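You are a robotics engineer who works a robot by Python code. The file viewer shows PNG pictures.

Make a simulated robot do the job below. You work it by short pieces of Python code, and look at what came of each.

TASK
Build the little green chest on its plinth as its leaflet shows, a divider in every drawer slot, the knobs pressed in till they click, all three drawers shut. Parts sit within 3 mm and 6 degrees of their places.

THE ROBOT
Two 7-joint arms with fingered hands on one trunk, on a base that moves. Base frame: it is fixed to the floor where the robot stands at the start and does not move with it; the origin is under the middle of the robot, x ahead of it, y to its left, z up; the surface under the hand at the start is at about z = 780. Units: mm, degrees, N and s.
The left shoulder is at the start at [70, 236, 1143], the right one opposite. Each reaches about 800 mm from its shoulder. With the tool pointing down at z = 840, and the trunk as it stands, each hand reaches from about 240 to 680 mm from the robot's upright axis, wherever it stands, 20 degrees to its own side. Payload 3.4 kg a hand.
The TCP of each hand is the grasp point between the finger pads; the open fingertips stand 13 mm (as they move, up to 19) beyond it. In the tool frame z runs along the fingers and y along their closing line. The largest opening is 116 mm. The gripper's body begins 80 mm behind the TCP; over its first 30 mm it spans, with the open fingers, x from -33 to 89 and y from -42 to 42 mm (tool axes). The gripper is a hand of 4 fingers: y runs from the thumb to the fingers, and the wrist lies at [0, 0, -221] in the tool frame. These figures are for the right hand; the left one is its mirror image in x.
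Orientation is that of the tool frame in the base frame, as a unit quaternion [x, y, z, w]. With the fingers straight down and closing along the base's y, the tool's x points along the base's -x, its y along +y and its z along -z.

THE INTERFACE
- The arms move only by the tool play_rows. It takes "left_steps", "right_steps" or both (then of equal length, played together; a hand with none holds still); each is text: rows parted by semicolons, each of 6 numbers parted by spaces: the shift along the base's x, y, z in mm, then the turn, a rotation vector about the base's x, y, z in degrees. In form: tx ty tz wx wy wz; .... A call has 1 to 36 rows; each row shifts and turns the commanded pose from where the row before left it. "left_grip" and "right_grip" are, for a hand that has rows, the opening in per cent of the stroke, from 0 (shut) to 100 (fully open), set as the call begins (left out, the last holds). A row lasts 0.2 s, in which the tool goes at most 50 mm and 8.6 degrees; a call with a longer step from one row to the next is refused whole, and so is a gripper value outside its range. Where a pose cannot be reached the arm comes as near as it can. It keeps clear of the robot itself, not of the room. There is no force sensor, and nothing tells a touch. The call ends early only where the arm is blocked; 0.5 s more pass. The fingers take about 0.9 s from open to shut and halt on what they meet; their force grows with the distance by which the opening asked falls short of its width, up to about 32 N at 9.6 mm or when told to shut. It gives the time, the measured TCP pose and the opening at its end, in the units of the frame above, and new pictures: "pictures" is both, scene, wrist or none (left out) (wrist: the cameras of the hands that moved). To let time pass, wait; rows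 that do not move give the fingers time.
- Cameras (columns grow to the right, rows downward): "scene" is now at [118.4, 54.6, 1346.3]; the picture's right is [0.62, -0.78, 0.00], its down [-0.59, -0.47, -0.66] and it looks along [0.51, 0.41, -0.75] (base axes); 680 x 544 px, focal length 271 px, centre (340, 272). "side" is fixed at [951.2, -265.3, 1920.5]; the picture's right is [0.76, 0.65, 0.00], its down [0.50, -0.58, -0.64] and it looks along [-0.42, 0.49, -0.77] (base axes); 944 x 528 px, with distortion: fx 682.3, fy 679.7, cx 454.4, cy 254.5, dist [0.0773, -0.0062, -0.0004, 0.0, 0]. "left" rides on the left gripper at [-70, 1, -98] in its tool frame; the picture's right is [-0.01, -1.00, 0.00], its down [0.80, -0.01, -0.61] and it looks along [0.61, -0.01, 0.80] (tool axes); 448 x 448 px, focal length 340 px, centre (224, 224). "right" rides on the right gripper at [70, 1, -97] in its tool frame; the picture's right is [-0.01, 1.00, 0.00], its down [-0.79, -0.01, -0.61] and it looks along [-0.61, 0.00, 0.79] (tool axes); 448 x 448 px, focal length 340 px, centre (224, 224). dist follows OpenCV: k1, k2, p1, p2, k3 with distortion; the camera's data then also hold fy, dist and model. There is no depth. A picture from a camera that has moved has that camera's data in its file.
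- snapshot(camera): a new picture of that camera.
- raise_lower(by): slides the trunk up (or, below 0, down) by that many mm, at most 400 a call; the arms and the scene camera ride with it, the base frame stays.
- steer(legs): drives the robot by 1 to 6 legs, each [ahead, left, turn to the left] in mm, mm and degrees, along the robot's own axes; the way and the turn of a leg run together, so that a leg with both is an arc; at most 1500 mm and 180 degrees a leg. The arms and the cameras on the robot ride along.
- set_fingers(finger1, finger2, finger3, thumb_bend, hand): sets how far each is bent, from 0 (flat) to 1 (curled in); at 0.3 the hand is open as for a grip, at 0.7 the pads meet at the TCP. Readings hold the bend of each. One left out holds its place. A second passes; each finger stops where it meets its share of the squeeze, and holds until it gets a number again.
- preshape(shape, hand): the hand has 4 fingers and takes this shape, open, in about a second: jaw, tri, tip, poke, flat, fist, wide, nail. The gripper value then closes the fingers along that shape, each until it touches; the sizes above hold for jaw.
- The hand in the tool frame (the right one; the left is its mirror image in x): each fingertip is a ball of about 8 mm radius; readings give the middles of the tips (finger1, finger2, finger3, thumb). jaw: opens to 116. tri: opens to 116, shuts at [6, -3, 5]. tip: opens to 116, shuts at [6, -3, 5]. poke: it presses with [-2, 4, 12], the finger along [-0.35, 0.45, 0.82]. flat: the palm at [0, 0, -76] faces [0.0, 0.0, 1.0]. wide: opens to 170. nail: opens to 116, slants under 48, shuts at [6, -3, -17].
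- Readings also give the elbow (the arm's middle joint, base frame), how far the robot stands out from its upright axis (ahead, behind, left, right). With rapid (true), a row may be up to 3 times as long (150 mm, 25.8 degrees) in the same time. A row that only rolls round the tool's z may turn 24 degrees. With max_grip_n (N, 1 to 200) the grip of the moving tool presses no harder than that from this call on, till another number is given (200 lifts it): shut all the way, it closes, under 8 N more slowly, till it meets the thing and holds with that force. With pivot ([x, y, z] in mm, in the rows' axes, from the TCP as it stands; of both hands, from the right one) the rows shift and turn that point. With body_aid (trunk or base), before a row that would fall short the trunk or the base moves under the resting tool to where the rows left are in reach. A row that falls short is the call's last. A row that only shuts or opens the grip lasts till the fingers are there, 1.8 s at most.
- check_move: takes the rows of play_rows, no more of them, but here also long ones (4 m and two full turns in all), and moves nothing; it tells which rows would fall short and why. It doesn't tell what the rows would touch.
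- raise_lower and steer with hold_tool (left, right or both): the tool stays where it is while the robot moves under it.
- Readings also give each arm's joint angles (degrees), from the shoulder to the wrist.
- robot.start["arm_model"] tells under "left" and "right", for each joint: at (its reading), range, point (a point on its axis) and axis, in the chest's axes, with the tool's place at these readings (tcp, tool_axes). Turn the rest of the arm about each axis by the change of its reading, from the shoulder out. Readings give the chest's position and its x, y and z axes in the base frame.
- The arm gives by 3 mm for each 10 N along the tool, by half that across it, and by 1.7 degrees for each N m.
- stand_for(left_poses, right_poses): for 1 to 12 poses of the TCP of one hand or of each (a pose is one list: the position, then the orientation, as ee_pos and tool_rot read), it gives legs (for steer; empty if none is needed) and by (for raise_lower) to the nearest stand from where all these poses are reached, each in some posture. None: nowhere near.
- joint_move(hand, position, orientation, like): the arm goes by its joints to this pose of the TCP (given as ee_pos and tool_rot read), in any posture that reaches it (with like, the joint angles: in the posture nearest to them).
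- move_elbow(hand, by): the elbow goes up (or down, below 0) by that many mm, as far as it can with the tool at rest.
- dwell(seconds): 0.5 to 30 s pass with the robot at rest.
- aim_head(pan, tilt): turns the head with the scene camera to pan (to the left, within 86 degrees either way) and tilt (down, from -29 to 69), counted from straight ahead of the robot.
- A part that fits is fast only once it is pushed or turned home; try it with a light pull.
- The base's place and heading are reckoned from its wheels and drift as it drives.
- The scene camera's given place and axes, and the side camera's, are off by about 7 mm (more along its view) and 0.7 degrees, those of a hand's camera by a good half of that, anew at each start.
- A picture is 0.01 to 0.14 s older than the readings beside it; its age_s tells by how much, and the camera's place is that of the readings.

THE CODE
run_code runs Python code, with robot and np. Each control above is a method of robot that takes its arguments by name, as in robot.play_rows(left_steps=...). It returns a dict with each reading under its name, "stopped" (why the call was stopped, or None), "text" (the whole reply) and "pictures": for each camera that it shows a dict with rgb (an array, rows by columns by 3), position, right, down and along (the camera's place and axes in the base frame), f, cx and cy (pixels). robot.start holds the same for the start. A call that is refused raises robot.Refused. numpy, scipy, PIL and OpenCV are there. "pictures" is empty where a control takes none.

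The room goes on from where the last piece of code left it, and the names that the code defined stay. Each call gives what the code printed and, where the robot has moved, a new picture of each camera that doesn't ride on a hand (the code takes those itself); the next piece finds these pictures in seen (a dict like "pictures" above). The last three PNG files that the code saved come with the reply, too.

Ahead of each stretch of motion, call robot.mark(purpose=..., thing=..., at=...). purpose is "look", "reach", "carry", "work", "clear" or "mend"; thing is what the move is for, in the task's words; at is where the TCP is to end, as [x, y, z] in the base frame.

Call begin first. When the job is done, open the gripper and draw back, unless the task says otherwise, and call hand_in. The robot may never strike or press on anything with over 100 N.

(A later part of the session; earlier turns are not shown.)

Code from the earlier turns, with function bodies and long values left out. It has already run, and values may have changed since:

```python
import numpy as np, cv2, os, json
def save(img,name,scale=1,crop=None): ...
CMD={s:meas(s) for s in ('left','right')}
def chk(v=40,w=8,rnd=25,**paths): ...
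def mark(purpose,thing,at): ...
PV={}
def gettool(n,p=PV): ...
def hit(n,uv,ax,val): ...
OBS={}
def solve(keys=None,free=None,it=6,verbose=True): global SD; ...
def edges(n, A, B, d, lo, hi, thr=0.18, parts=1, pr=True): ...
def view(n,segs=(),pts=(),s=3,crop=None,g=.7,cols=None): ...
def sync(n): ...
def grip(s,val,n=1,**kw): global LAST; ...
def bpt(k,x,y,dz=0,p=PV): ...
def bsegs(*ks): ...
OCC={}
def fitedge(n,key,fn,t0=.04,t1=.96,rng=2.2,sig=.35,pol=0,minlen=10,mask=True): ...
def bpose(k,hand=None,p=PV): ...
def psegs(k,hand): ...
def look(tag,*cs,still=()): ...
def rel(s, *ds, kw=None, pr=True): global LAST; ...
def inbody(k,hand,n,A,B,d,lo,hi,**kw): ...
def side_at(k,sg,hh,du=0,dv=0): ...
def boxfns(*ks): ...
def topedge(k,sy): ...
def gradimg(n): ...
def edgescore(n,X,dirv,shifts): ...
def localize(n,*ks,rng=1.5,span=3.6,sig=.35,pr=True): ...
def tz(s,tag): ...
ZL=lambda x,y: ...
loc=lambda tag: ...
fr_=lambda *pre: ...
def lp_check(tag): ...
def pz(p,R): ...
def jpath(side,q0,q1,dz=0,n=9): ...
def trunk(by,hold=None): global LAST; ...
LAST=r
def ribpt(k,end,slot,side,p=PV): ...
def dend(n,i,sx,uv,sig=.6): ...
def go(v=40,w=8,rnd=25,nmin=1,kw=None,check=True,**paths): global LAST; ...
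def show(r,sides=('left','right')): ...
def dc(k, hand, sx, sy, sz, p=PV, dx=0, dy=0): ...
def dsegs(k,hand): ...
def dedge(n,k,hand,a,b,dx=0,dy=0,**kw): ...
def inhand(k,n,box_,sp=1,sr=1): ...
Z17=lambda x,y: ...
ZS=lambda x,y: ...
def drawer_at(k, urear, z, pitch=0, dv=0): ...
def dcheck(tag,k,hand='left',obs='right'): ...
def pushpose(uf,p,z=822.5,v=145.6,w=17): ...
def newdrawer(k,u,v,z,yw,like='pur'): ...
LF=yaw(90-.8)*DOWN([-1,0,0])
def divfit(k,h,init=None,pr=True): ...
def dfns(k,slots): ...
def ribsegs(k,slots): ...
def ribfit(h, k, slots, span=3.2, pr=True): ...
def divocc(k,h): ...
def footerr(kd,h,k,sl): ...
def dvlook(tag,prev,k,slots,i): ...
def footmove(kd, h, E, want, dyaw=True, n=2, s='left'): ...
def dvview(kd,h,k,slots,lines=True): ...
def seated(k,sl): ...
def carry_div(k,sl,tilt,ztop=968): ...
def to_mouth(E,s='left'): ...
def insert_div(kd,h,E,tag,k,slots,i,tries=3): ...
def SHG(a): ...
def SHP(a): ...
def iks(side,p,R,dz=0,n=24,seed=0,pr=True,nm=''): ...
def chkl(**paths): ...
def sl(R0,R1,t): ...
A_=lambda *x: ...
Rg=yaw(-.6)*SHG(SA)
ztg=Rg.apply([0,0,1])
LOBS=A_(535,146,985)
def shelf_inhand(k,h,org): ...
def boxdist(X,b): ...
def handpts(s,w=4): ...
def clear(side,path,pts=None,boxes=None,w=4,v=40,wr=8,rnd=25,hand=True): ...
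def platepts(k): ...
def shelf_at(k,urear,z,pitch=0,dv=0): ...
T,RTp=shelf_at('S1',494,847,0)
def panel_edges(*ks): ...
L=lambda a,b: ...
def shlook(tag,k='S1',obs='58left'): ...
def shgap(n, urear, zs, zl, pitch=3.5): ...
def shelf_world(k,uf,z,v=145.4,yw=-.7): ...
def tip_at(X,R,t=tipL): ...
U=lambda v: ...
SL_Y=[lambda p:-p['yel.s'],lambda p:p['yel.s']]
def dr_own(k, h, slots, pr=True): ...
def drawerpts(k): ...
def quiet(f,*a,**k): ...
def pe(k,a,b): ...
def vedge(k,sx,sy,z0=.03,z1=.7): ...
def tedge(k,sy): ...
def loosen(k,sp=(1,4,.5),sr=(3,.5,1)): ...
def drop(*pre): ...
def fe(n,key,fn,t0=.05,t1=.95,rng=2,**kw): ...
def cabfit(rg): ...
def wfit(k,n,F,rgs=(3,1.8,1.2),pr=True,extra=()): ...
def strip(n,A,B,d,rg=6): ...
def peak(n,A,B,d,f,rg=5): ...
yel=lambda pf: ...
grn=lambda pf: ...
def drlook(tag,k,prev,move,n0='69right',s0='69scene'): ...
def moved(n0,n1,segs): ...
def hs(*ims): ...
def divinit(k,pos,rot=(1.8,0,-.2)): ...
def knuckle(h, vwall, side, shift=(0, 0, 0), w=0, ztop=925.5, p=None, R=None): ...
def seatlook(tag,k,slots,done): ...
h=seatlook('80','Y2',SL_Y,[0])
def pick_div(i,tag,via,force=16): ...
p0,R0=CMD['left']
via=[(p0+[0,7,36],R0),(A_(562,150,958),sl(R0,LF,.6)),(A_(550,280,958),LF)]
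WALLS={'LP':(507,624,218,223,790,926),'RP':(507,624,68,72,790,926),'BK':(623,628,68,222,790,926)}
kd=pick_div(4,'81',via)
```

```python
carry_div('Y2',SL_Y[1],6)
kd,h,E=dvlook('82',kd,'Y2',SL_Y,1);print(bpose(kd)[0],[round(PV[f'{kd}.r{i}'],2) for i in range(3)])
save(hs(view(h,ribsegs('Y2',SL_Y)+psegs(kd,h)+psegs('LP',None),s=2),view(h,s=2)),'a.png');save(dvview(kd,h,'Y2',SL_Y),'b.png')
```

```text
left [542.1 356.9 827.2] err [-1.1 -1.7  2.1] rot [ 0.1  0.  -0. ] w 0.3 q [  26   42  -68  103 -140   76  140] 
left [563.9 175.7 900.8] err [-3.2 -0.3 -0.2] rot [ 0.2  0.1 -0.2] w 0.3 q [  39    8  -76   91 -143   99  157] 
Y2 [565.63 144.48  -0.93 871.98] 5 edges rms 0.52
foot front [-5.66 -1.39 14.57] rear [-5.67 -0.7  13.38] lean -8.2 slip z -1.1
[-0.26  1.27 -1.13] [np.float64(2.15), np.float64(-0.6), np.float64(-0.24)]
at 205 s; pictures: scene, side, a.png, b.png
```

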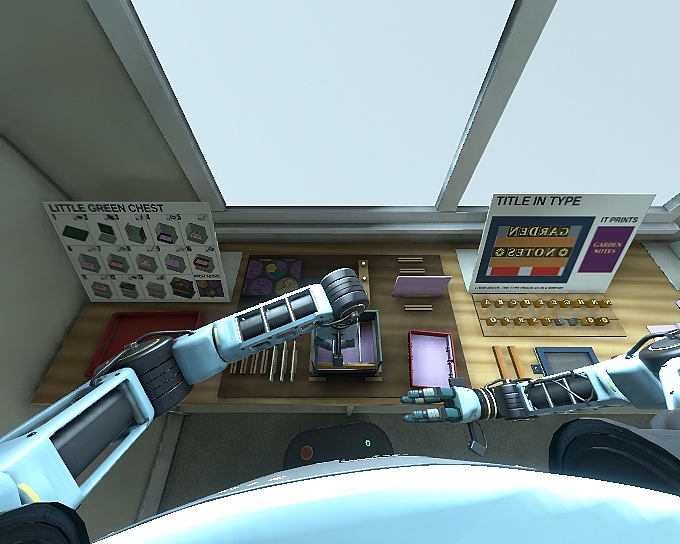

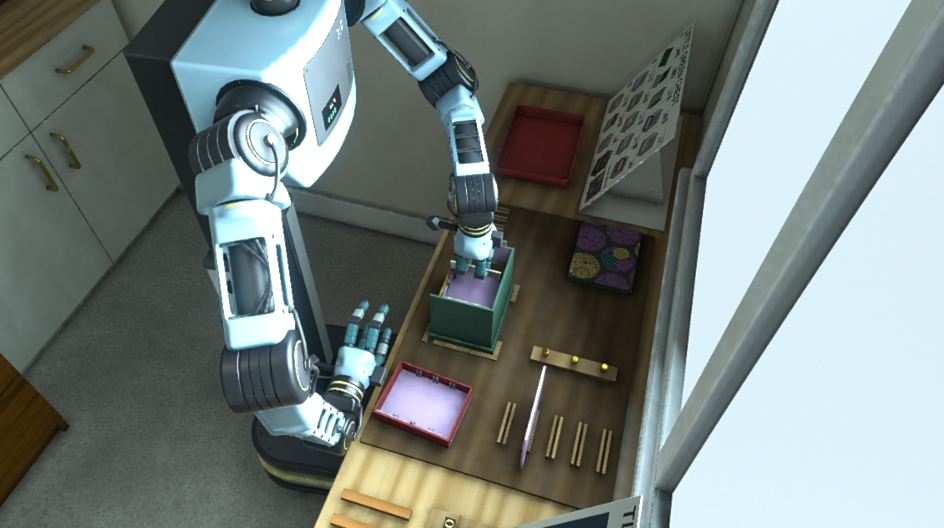

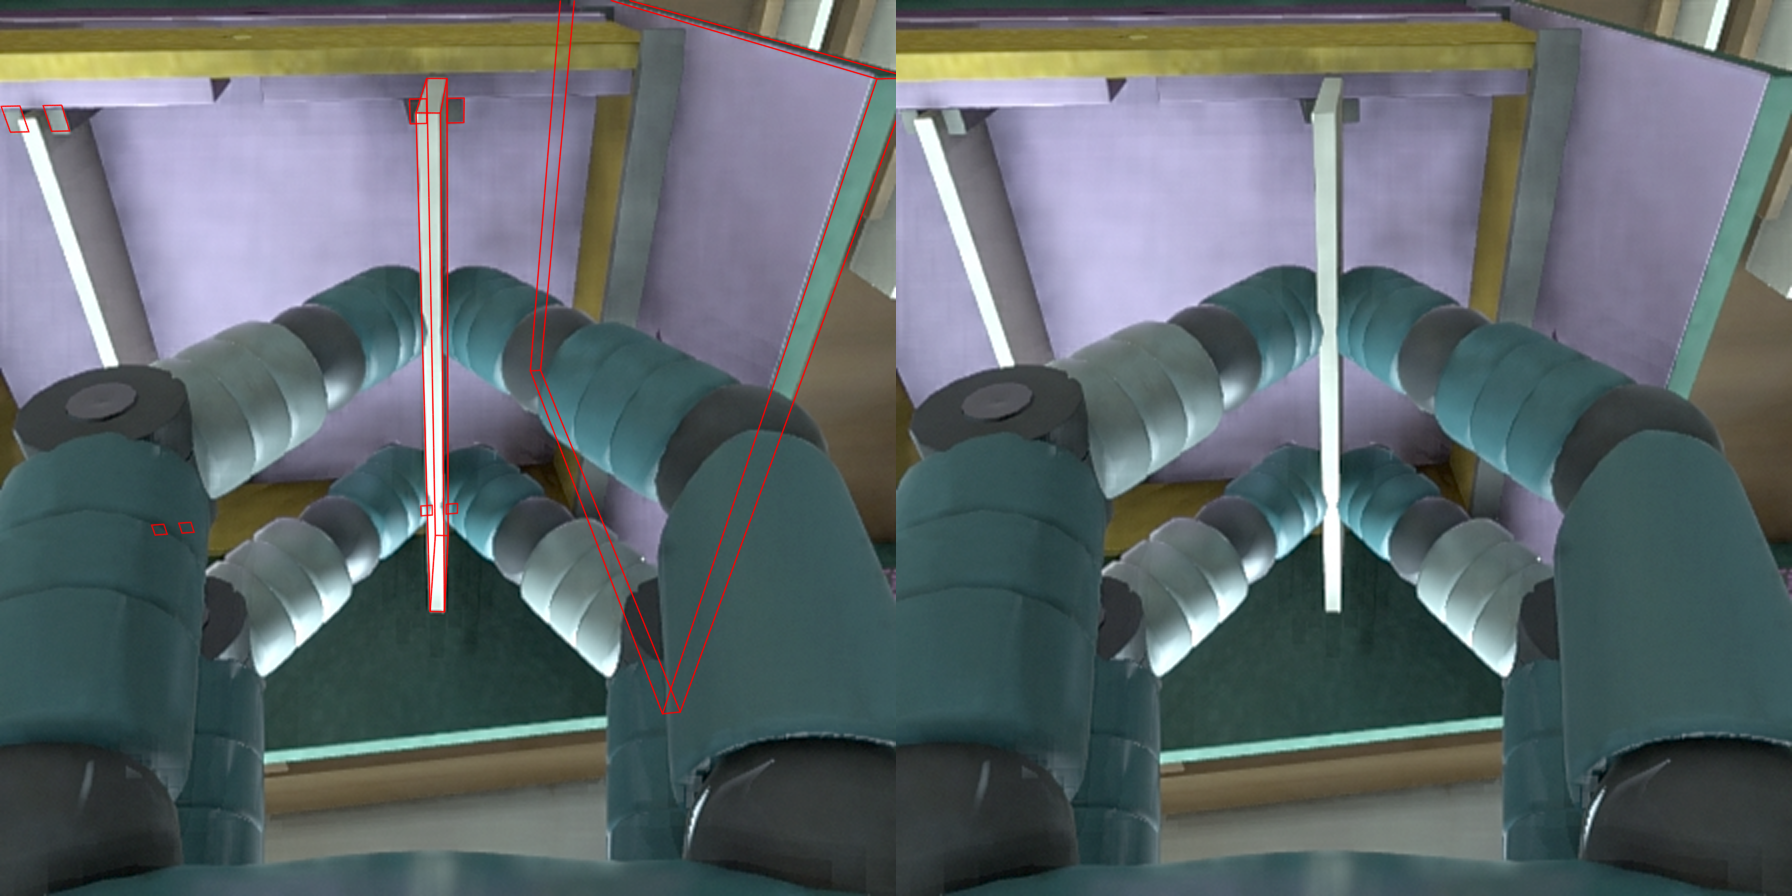

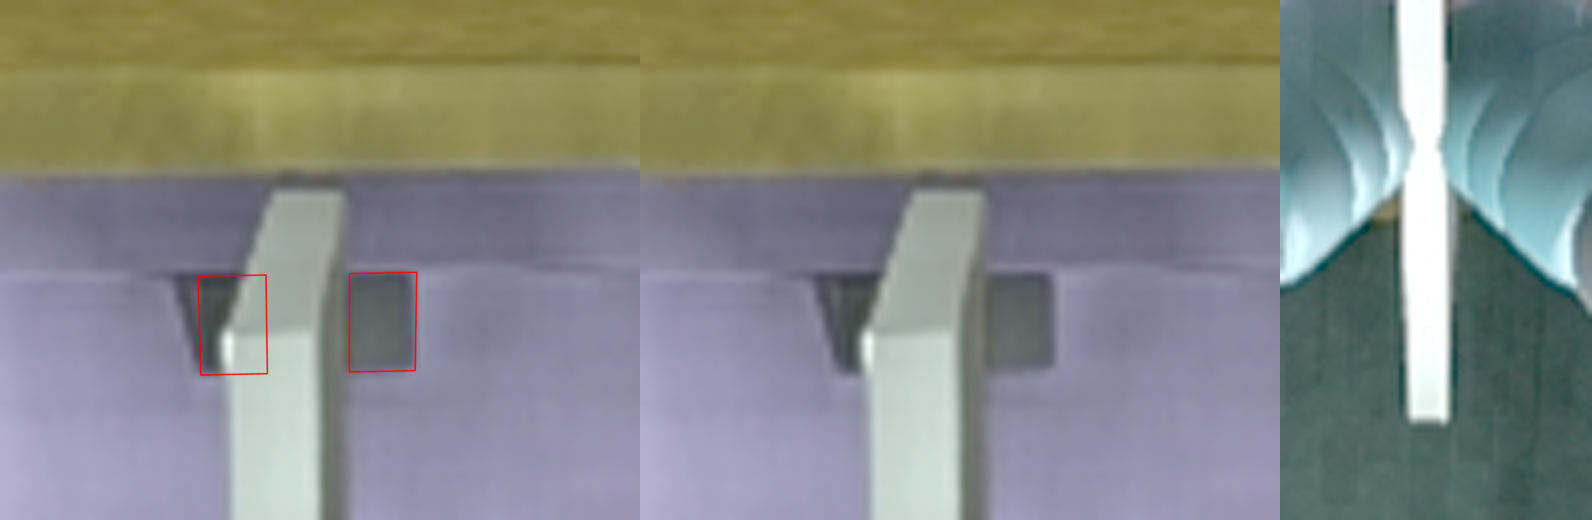

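```python
vw=hit(h,(770/2,390/2),'z',925.5)[1];e=E.mean(0);print(vw,[knuckle(h,vw,1,(0,-e[1]+dep*.13-.7,-e[2]-dep)) for dep in (0,4,6)])
to_mouth(E+[[.6,0,0],[.6,-.1,0]])
kd,h,E=dvlook('83',kd,'Y2',SL_Y,1)
save(dvview(kd,h,'Y2',SL_Y),'b.png')
```

```text
218.39997198870427 [0.6, -0.0, -0.3]
left [571.5 176.8 891. ] err [ 1.6 -0.1  0. ] rot [-0.1 -0.   0.2] w 0.3 q [  39    8  -76   88 -143   97  156] 
Y2 [566.64 144.35  -0.84 871.93] 5 edges rms 0.92
foot front [0.67 0.53 3.74] rear [0.66 1.13 2.63] lean -8.4 slip z -1.2
at 206 s; pictures: scene, side, b.png
```

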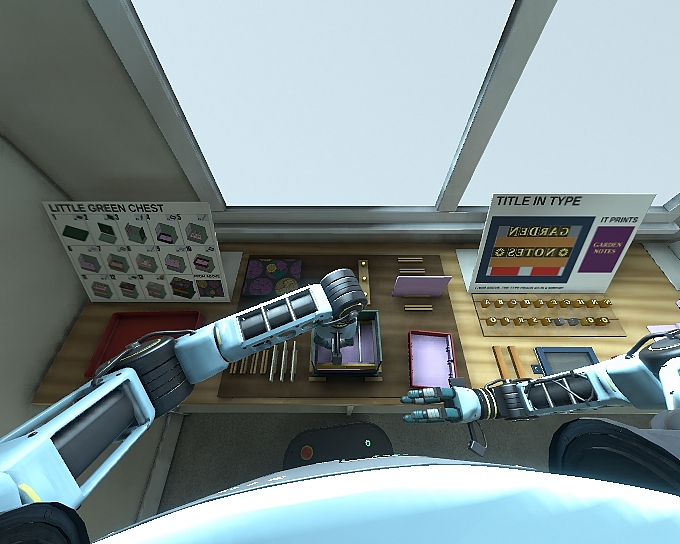

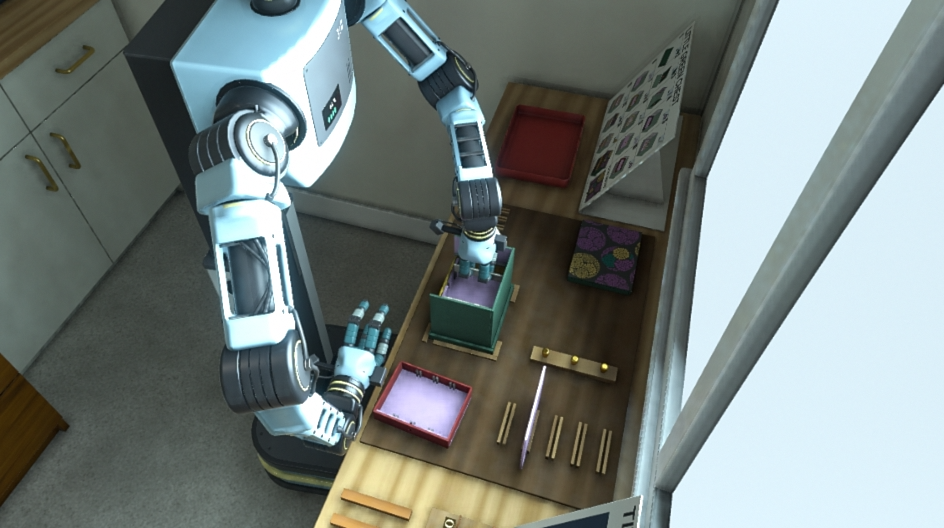

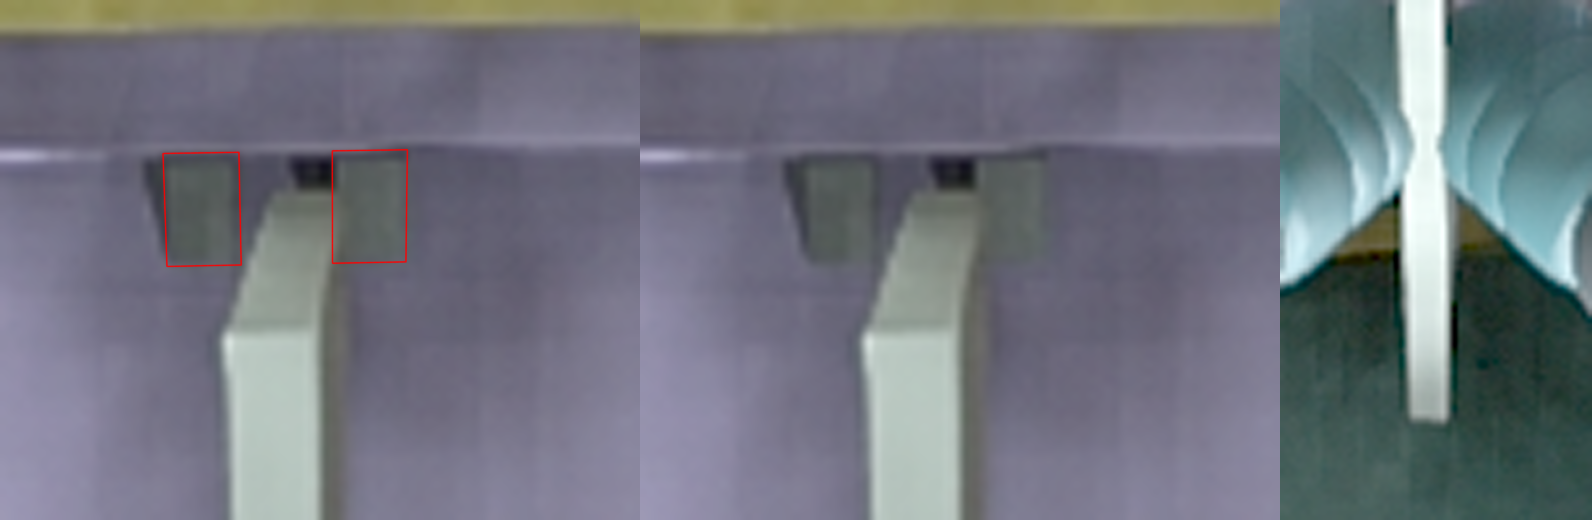

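```python
rel('left',(-.2,-.75,0,0,0,-.3))
kd,h,E=dvlook('84',kd,'Y2',SL_Y,1)
save(dvview(kd,h,'Y2',SL_Y),'b.png')
```

```text
left [571.3 175.8 890.4] err [-0.1 -0.8 -0.1] rot [ 0.1  0.1 -0.4] w 0.3 q [  39    7  -76   88 -143   97  155] 
Y2 [566.94 143.6   -1.12 871.88] 5 edges rms 0.64
foot front [ 0.43 -0.    3.47] rear [0.42 0.11 2.12] lean -8.4 slip z -1.2
at 207 s; pictures: scene, side, b.png
```

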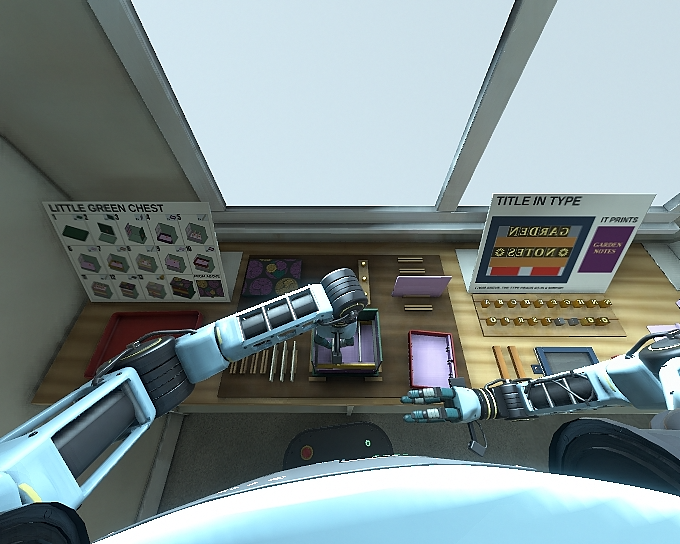

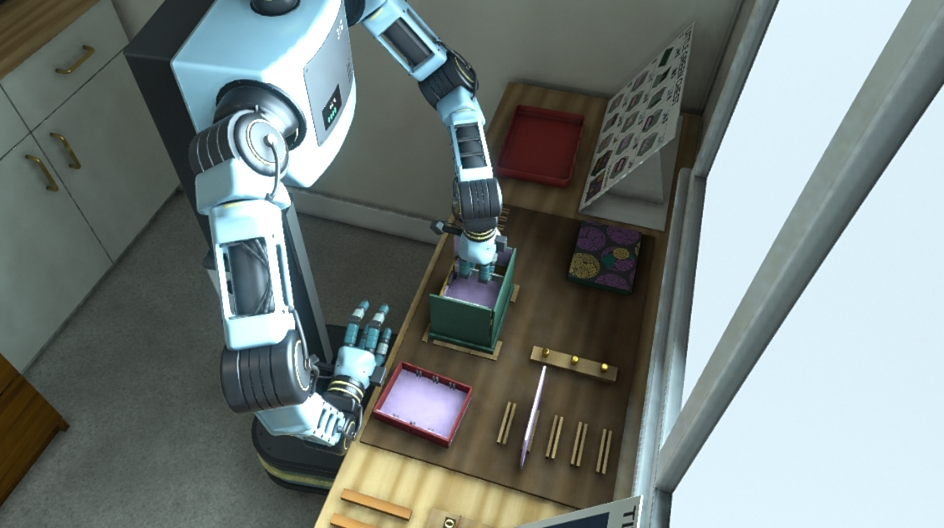

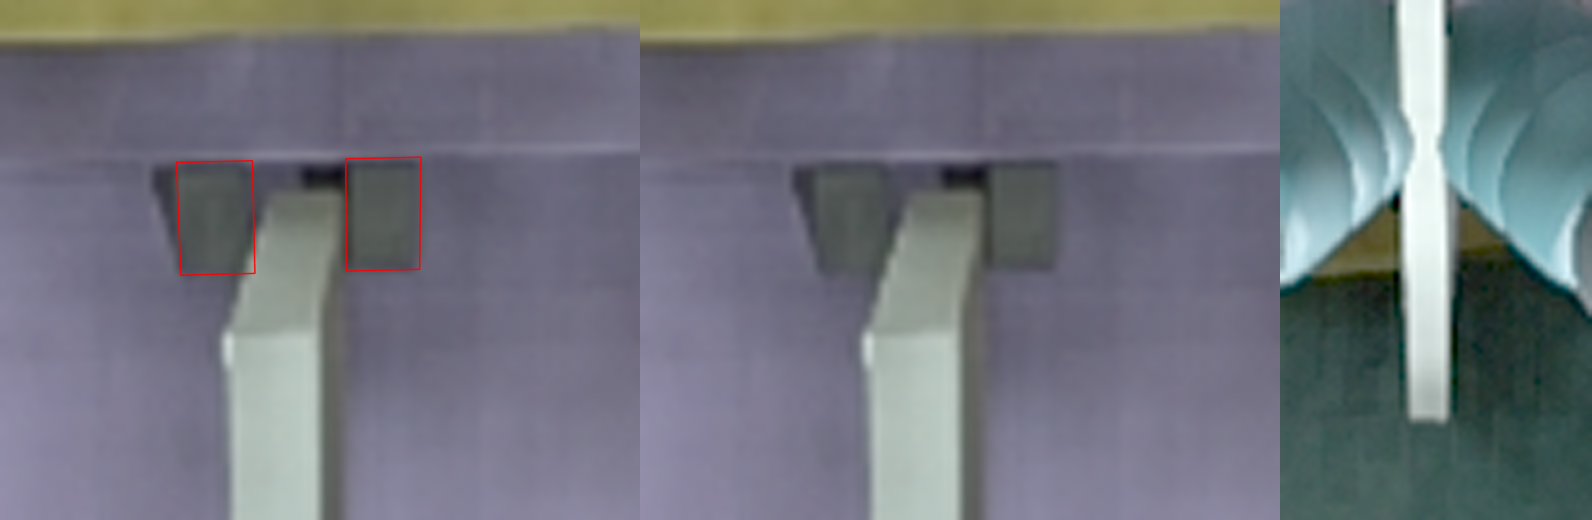

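```python
mark('work','divider',CMD['left'][0]+[-.2,.6,-8.5])
rel('left',(-.15,0,-1.5),(0,0,-2),(0,.15,-2),(0,.2,-1.5))
kd,h,E=dvlook('85',kd,'Y2',SL_Y,1);print(bpose(kd)[0],[round(PV[f'{kd}.r{i}'],2) for i in range(3)],knuckle(h,vw,1,(0,-.7,0)))
save(dvview(kd,h,'Y2',SL_Y),'b.png');save(view(h,psegs('BK',None)+psegs('LP',None),s=2),'a.png')
```

```text
left [570.9 176.6 885.3] err [-0.8  0.5  2.3] rot [ 0.1  0.  -0.2] w 0.3 q [  39    7  -77   87 -143   96  155] 
Y2 [566.72 145.14  -1.05 872.47] 4 edges rms 0.53
foot front [ 0.74  0.54 -3.07] rear [ 0.73  0.66 -3.78] lean -8.7 slip z -1.0
[-0.27  1.28 -1.05] [np.float64(2.51), np.float64(-0.31), np.float64(-0.34)] -0.4
at 208 s; pictures: scene, side, b.png, a.png
```

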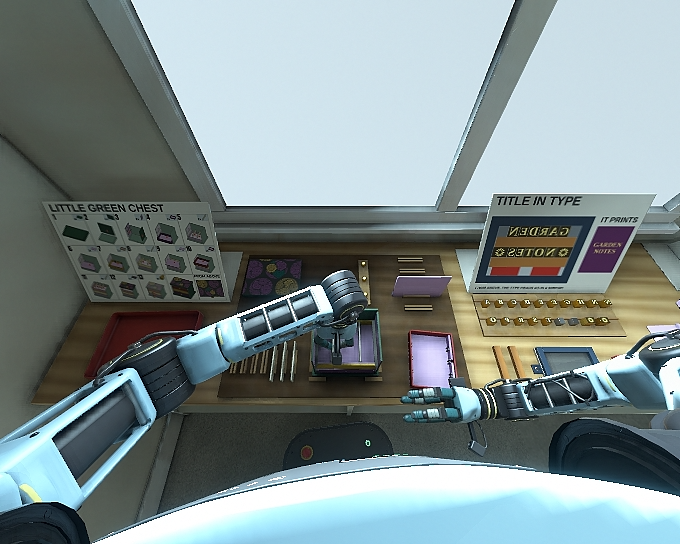

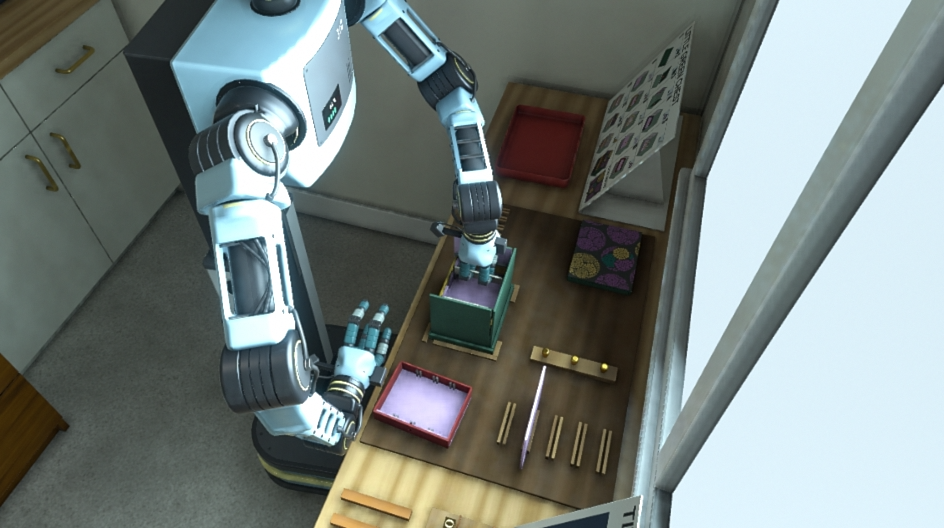

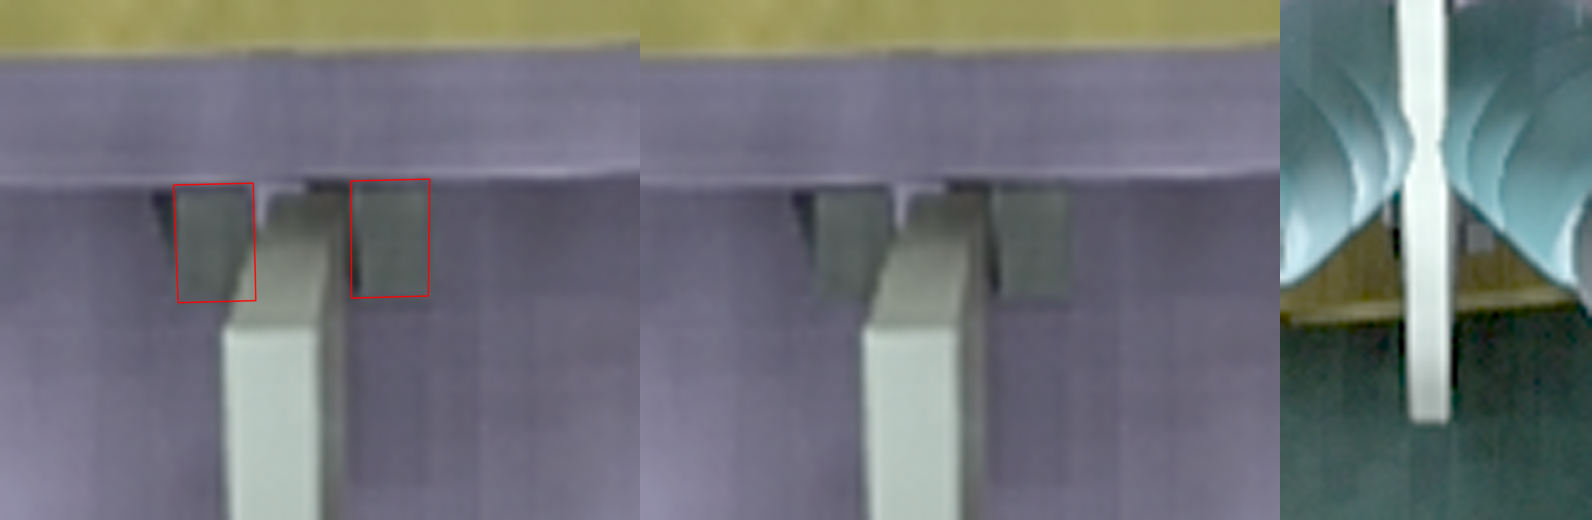

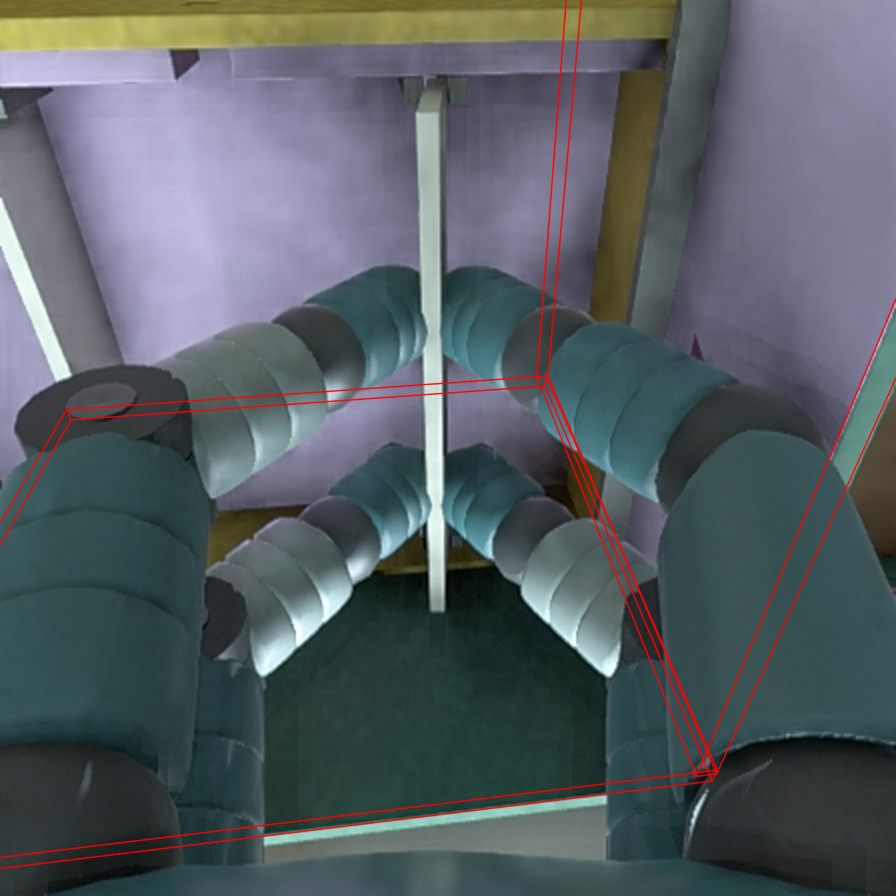

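```python
rel('left',(-.2,.3,-1.4))
mark('clear','divider',CMD['left'][0]+[0,.8,0])
rel('left',(0,.1,0,1.6,0,0),(0,.3,0,1.6,0,0),(0,.4,0,1,0,0),(0,0,0),(0,0,0),kw=dict(left_grip=8.5))
h=seatlook('86','Y2',SL_Y,[0,1]);print(gettool(h)[0],knuckle(h,vw,1,w=6))
```

```text
left [572.6 176.4 884.2] err [ 1.  -1.6  1.1] rot [ 0.1 -0.1 -0.1] w 0.3 q [  39    7  -77   87 -143   96  155] 
left [571.2 177.9 881.9] err [-0.3 -1.  -1.2] rot [-0.   0.1 -0. ] w 9.9 q [  40    5  -78   84 -144   99  156] 
Y2 [568.08 145.6   -1.09 872.24] 7 edges rms 1.35
[572.48 178.87 881.84] -1.1
at 210 s; pictures: scene, side, a.png
```

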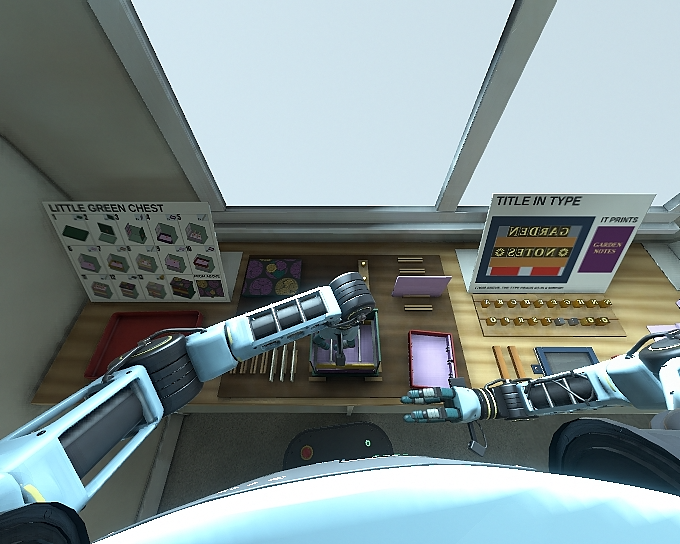

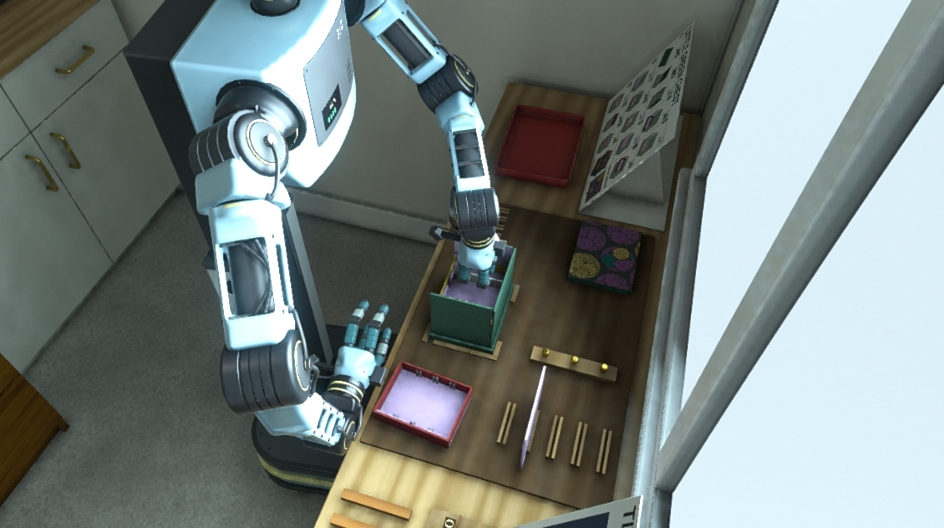

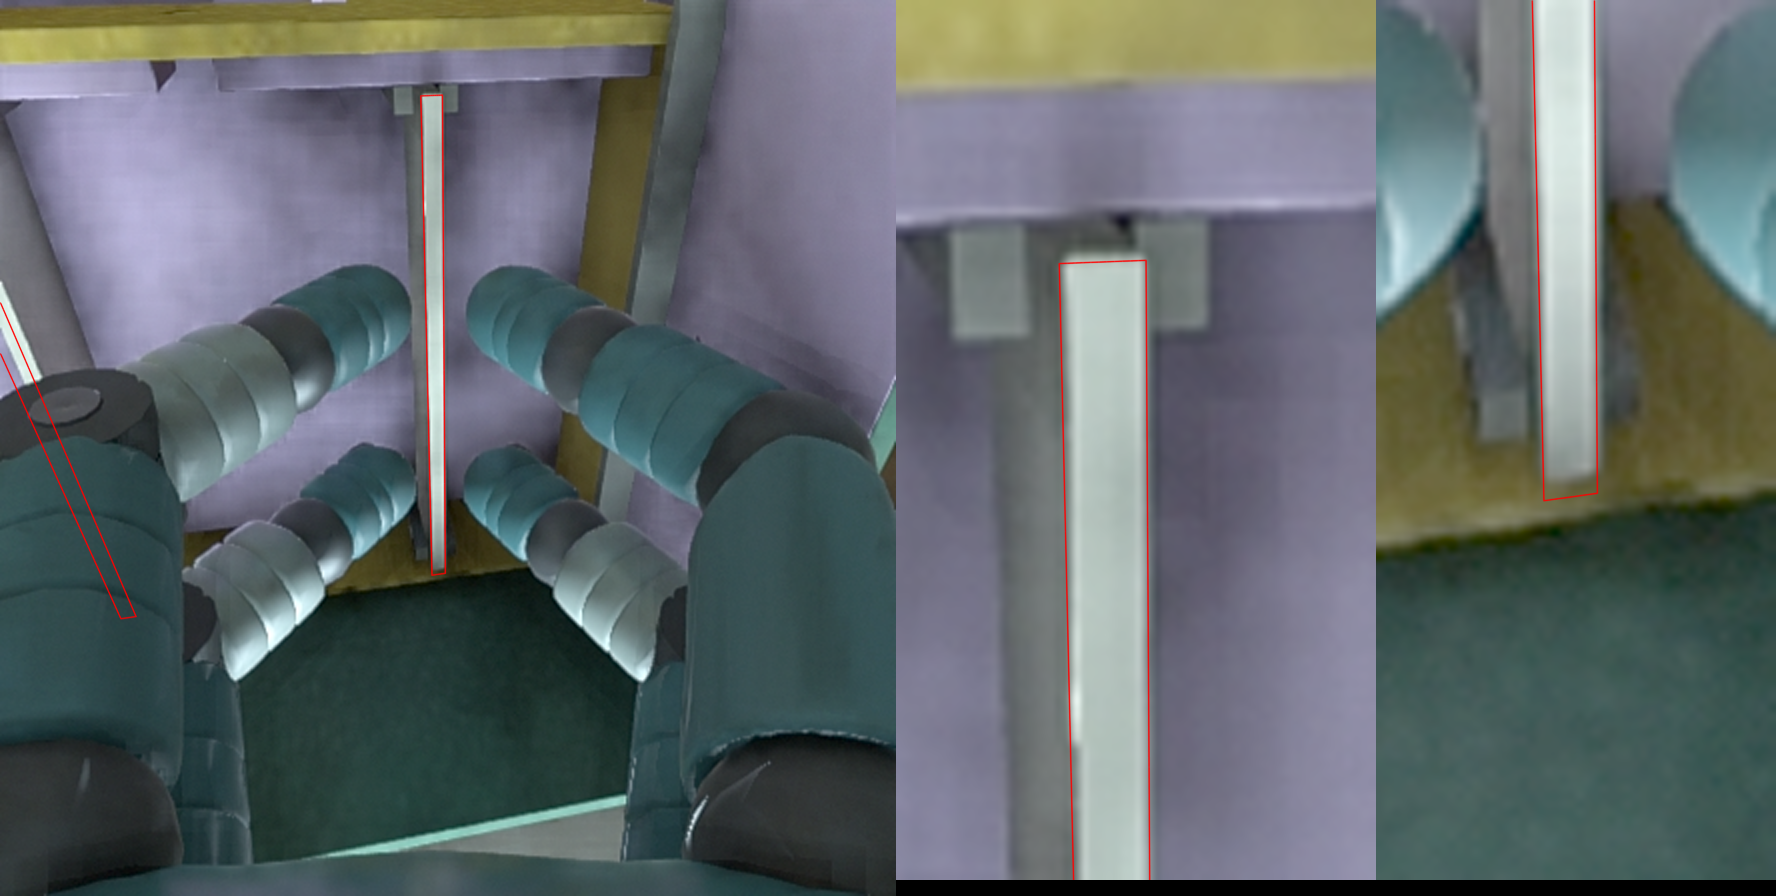

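```python
pL,RL=CMD['left'];G=A_(735.2,-125.8,884.6);CMD['right']=(gettool('76right')[0],CMD['right'][1])
pathL=[(pL+[0,-9,40],RL),(A_(555,150,955),sl(RL,LF,.7)),(LOBS,LF)]
pathR=[(A_(500,-80,935),sl(CMD['right'][1],Rg,.35)),(A_(660,-165,955),sl(CMD['right'][1],Rg,.9)),(G-ztg*72+[0,0,6],Rg),(G-ztg*42,Rg)]
clear('left',pathL,boxes=WALLS,w=6);clear('right',pathR,w=30);chk(left=pathL,right=pathR)
RTp2=RTp
P=pathR+[(G,Rg),(G+[0,0,36],Rg),(A_(660,-127,955),sl(Rg,RTp2,.2)),(A_(470,-125,945),sl(Rg,RTp2,.75)),(A_(385,-70,915),RTp2),(A_(392,48,895),RTp2),(A_(396,93,886),RTp2),(A_(482,92,880),RTp2),(A_(432,92,880),RTp2),(A_(432,158,896),RTp2),(A_(486,158,896),RTp2)]
r=chkl(right=P)
```

```text
4 rows {'LP': [(-2, 0.0)], 'BK': [(21, 0.0)]}
16 rows {'red': [(24, 0.0)], 's2': [(20, 16.0)]}
16 rows: every row is in reach
left fingertips at the last pose, as now bent (base frame): [[420.0, 326.0, 981.0], [455.0, 340.0, 982.0], [446.0, 363.0, 982.0], [411.0, 349.0, 982.0]]
right fingertips at the last pose, as now bent (base frame): [[763.0, 180.0, 926.0], [773.0, 155.0, 900.0], [706.0, 125.0, 901.0], [695.0, 151.0, 926.0]]
every row is in reach
right fingertips at the last pose, as now bent (base frame): [[367.0, 350.0, 934.0], [402.0, 334.0, 934.0], [402.0, 333.0, 860.0], [367.0, 349.0, 860.0]]
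at 210 s; pictures: scene, side
```

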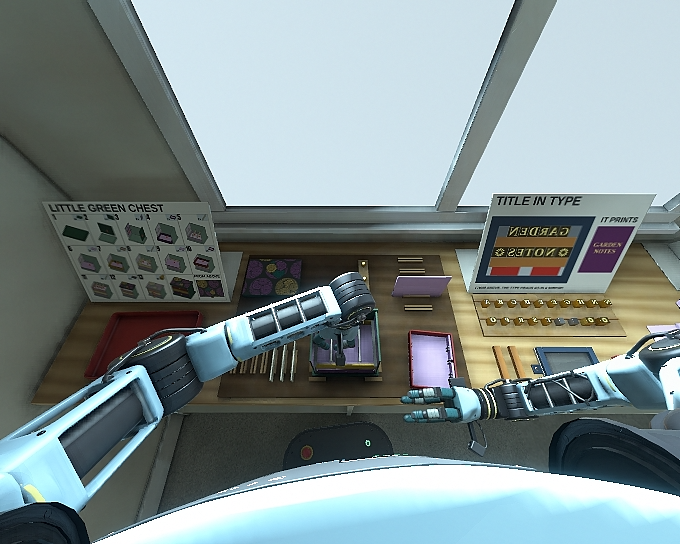

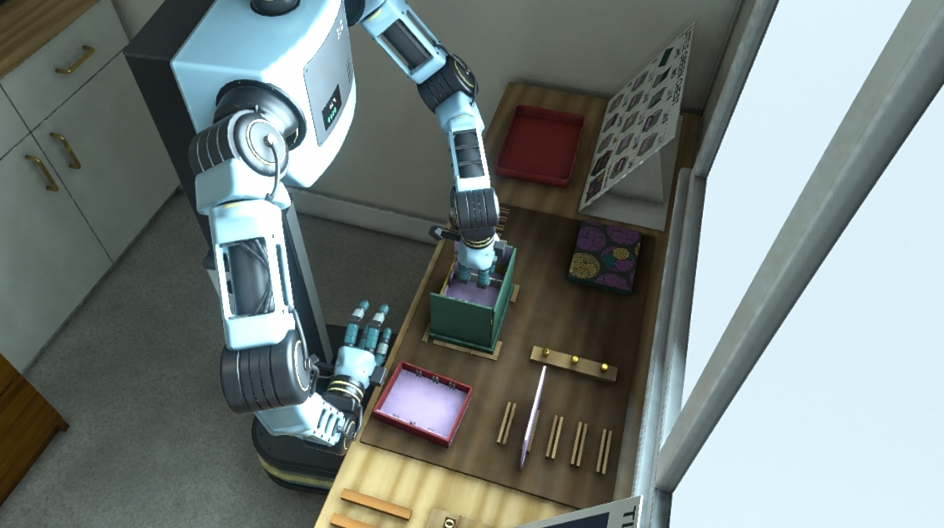

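```python
mark('reach','shelf',G-ztg*42)
go(left=pathL,right=pathR,v=40,kw=dict(right_grip=13))
look('87','left','right');h='87right';OCC[h]=[];OCC['87left']=[]
print(gettool(h)[0]);edges(h,[735.2,-125,901],[735.9,-55,901],[1,0,0],-6,6,parts=2)
edges(h,[734.3,-140,901],[735.6,-140,901],[0,-1,0],-10,18,thr=.3)
save(hs(view('87left',psegs('RP',None)+psegs('LP',None)+psegs('BK',None),s=2),view(h,bsegs('s2'),s=2)),'a.png')
```

```text
left [536.8 145.4 985. ] err [ 1.8 -0.6  0. ] rot [ 0.1 -0.2 -0.3] w 10.8 q [  40    7  -71  106 -138  109  164] 
right [ 734.7 -157.   916.9] err [-0.2 -3.1  1.1] rot [-0.3  0.2  0.2] w 14.6 q [  70   58 -112   53  -25   63  152] 
[ 734.74 -157.14  916.91]
87right [ 735.4 -107.5  901. ] -4.02(+5.0) -2.93(+20.6) 1.23(-24.1) 1.80(+12.2) 4.48(-10.5)
87right [735.7 -72.5 901. ] -2.89(+18.4) 1.38(-19.1)
87right [ 735. -140.  901.] 3.56(-22.6)
at 215 s; pictures: scene, side, a.png
```

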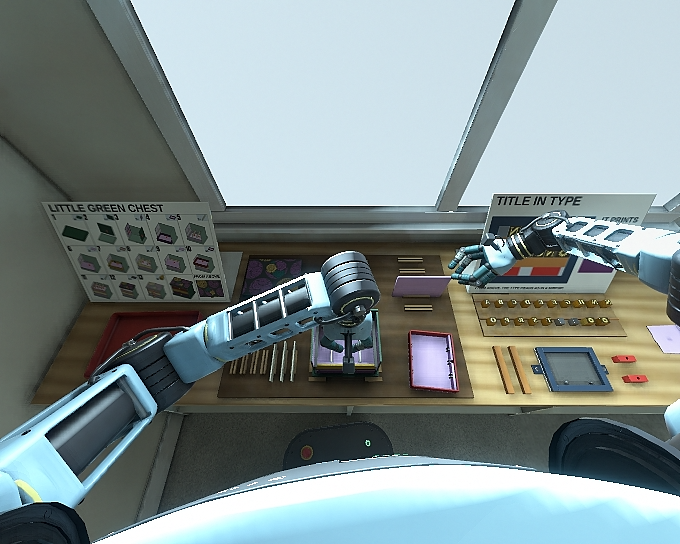

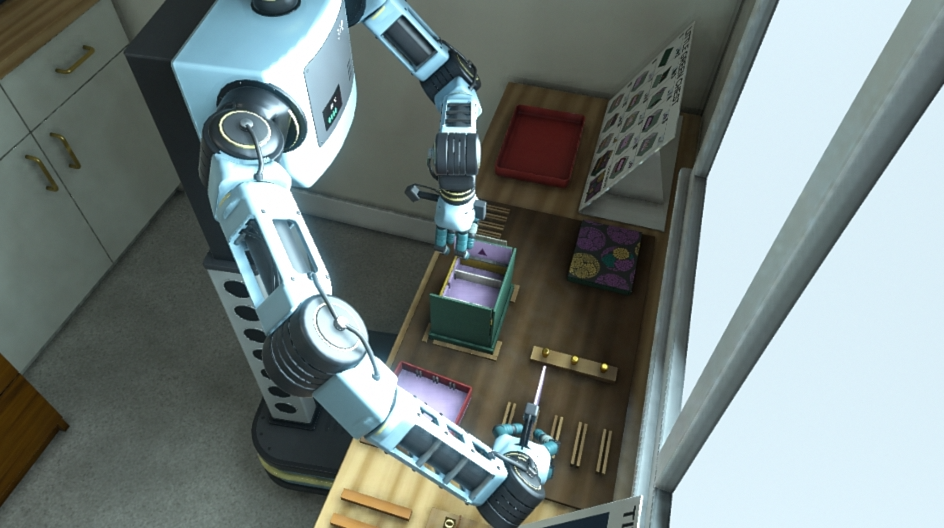

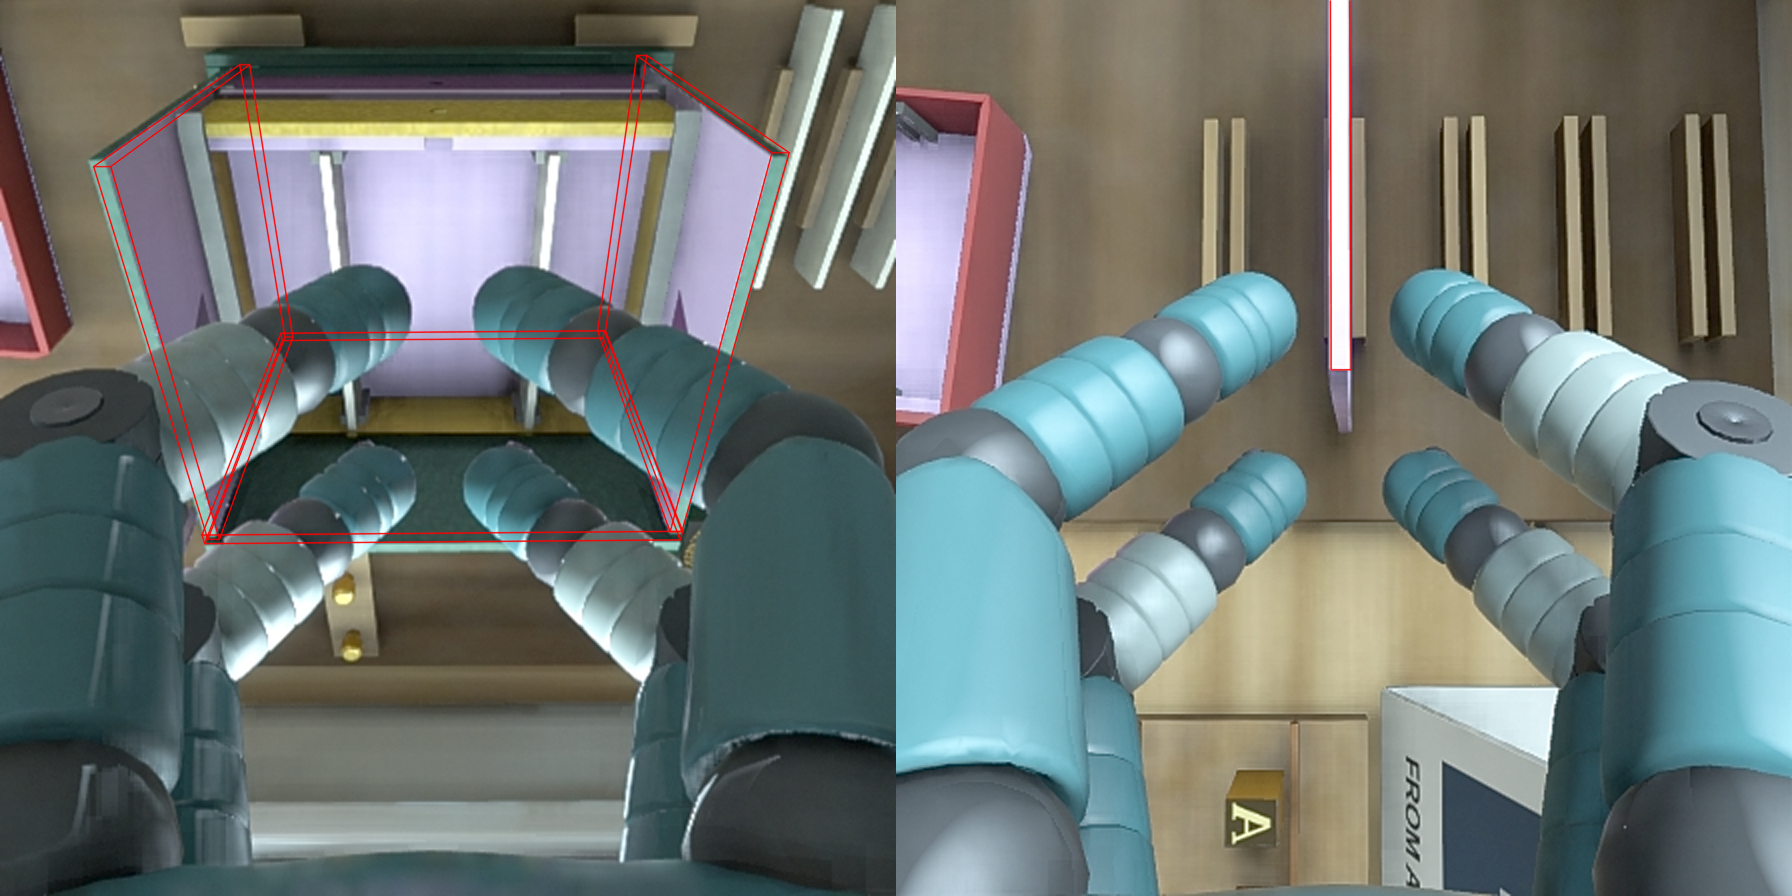

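```python
sync(h);G=A_(735.1,-60.7,884.8);p0=CMD['right'][0]
P=[(G,Rg),(G+[0,0,36],Rg),(A_(660,-62,955),sl(Rg,RTp2,.2)),(A_(470,-62,945),sl(Rg,RTp2,.75)),(A_(385,-5,915),RTp2),(A_(392,113,895),RTp2),(A_(396,158,886),RTp2),(A_(482,157,880),RTp2),(A_(432,157,896),RTp2),(A_(486,157,896),RTp2)]
r=chkl(right=P);assert r['text'].startswith('every')
mark('reach','shelf',G)
go(right=[(A_(734.6,-95,912),Rg),(G,Rg)],v=26,rnd=25)
grip('right',0,max_grip_n=200)
look('88','right','scene');h='88right';OCC[h]=[];print(gettool(h)[0])
save(hs(view(h,bsegs('s2'),s=2),view('88scene',s=7,crop=(380,220,490,348))),'a.png')
```

```text
every row is in reach
right fingertips at the last pose, as now bent (base frame): [[367.0, 352.0, 911.0], [401.0, 336.0, 910.0], [401.0, 335.0, 880.0], [367.0, 352.0, 880.0]]
right [735.2 -57.2 885.9] err [0.1 3.5 1.1] rot [-0.2 -0.2 -0.4] w 14.6 q [  70   52 -116   64  -24   48  158] 
right [735.9 -56.9 885.1] err [0.8 3.8 0.3] rot [-0.1 -0.2 -0.3] w 0.2 q [  70   52 -116   64  -24   48  158] 
[[19.2, 7.5, 4.8], [-19.3, 7.2, 3.8], [-19.2, -6.5, 3.6], [19.1, -5.9, 4.3]]
[735.29 -57.32 885.1 ]
at 218 s; pictures: scene, side, a.png
```

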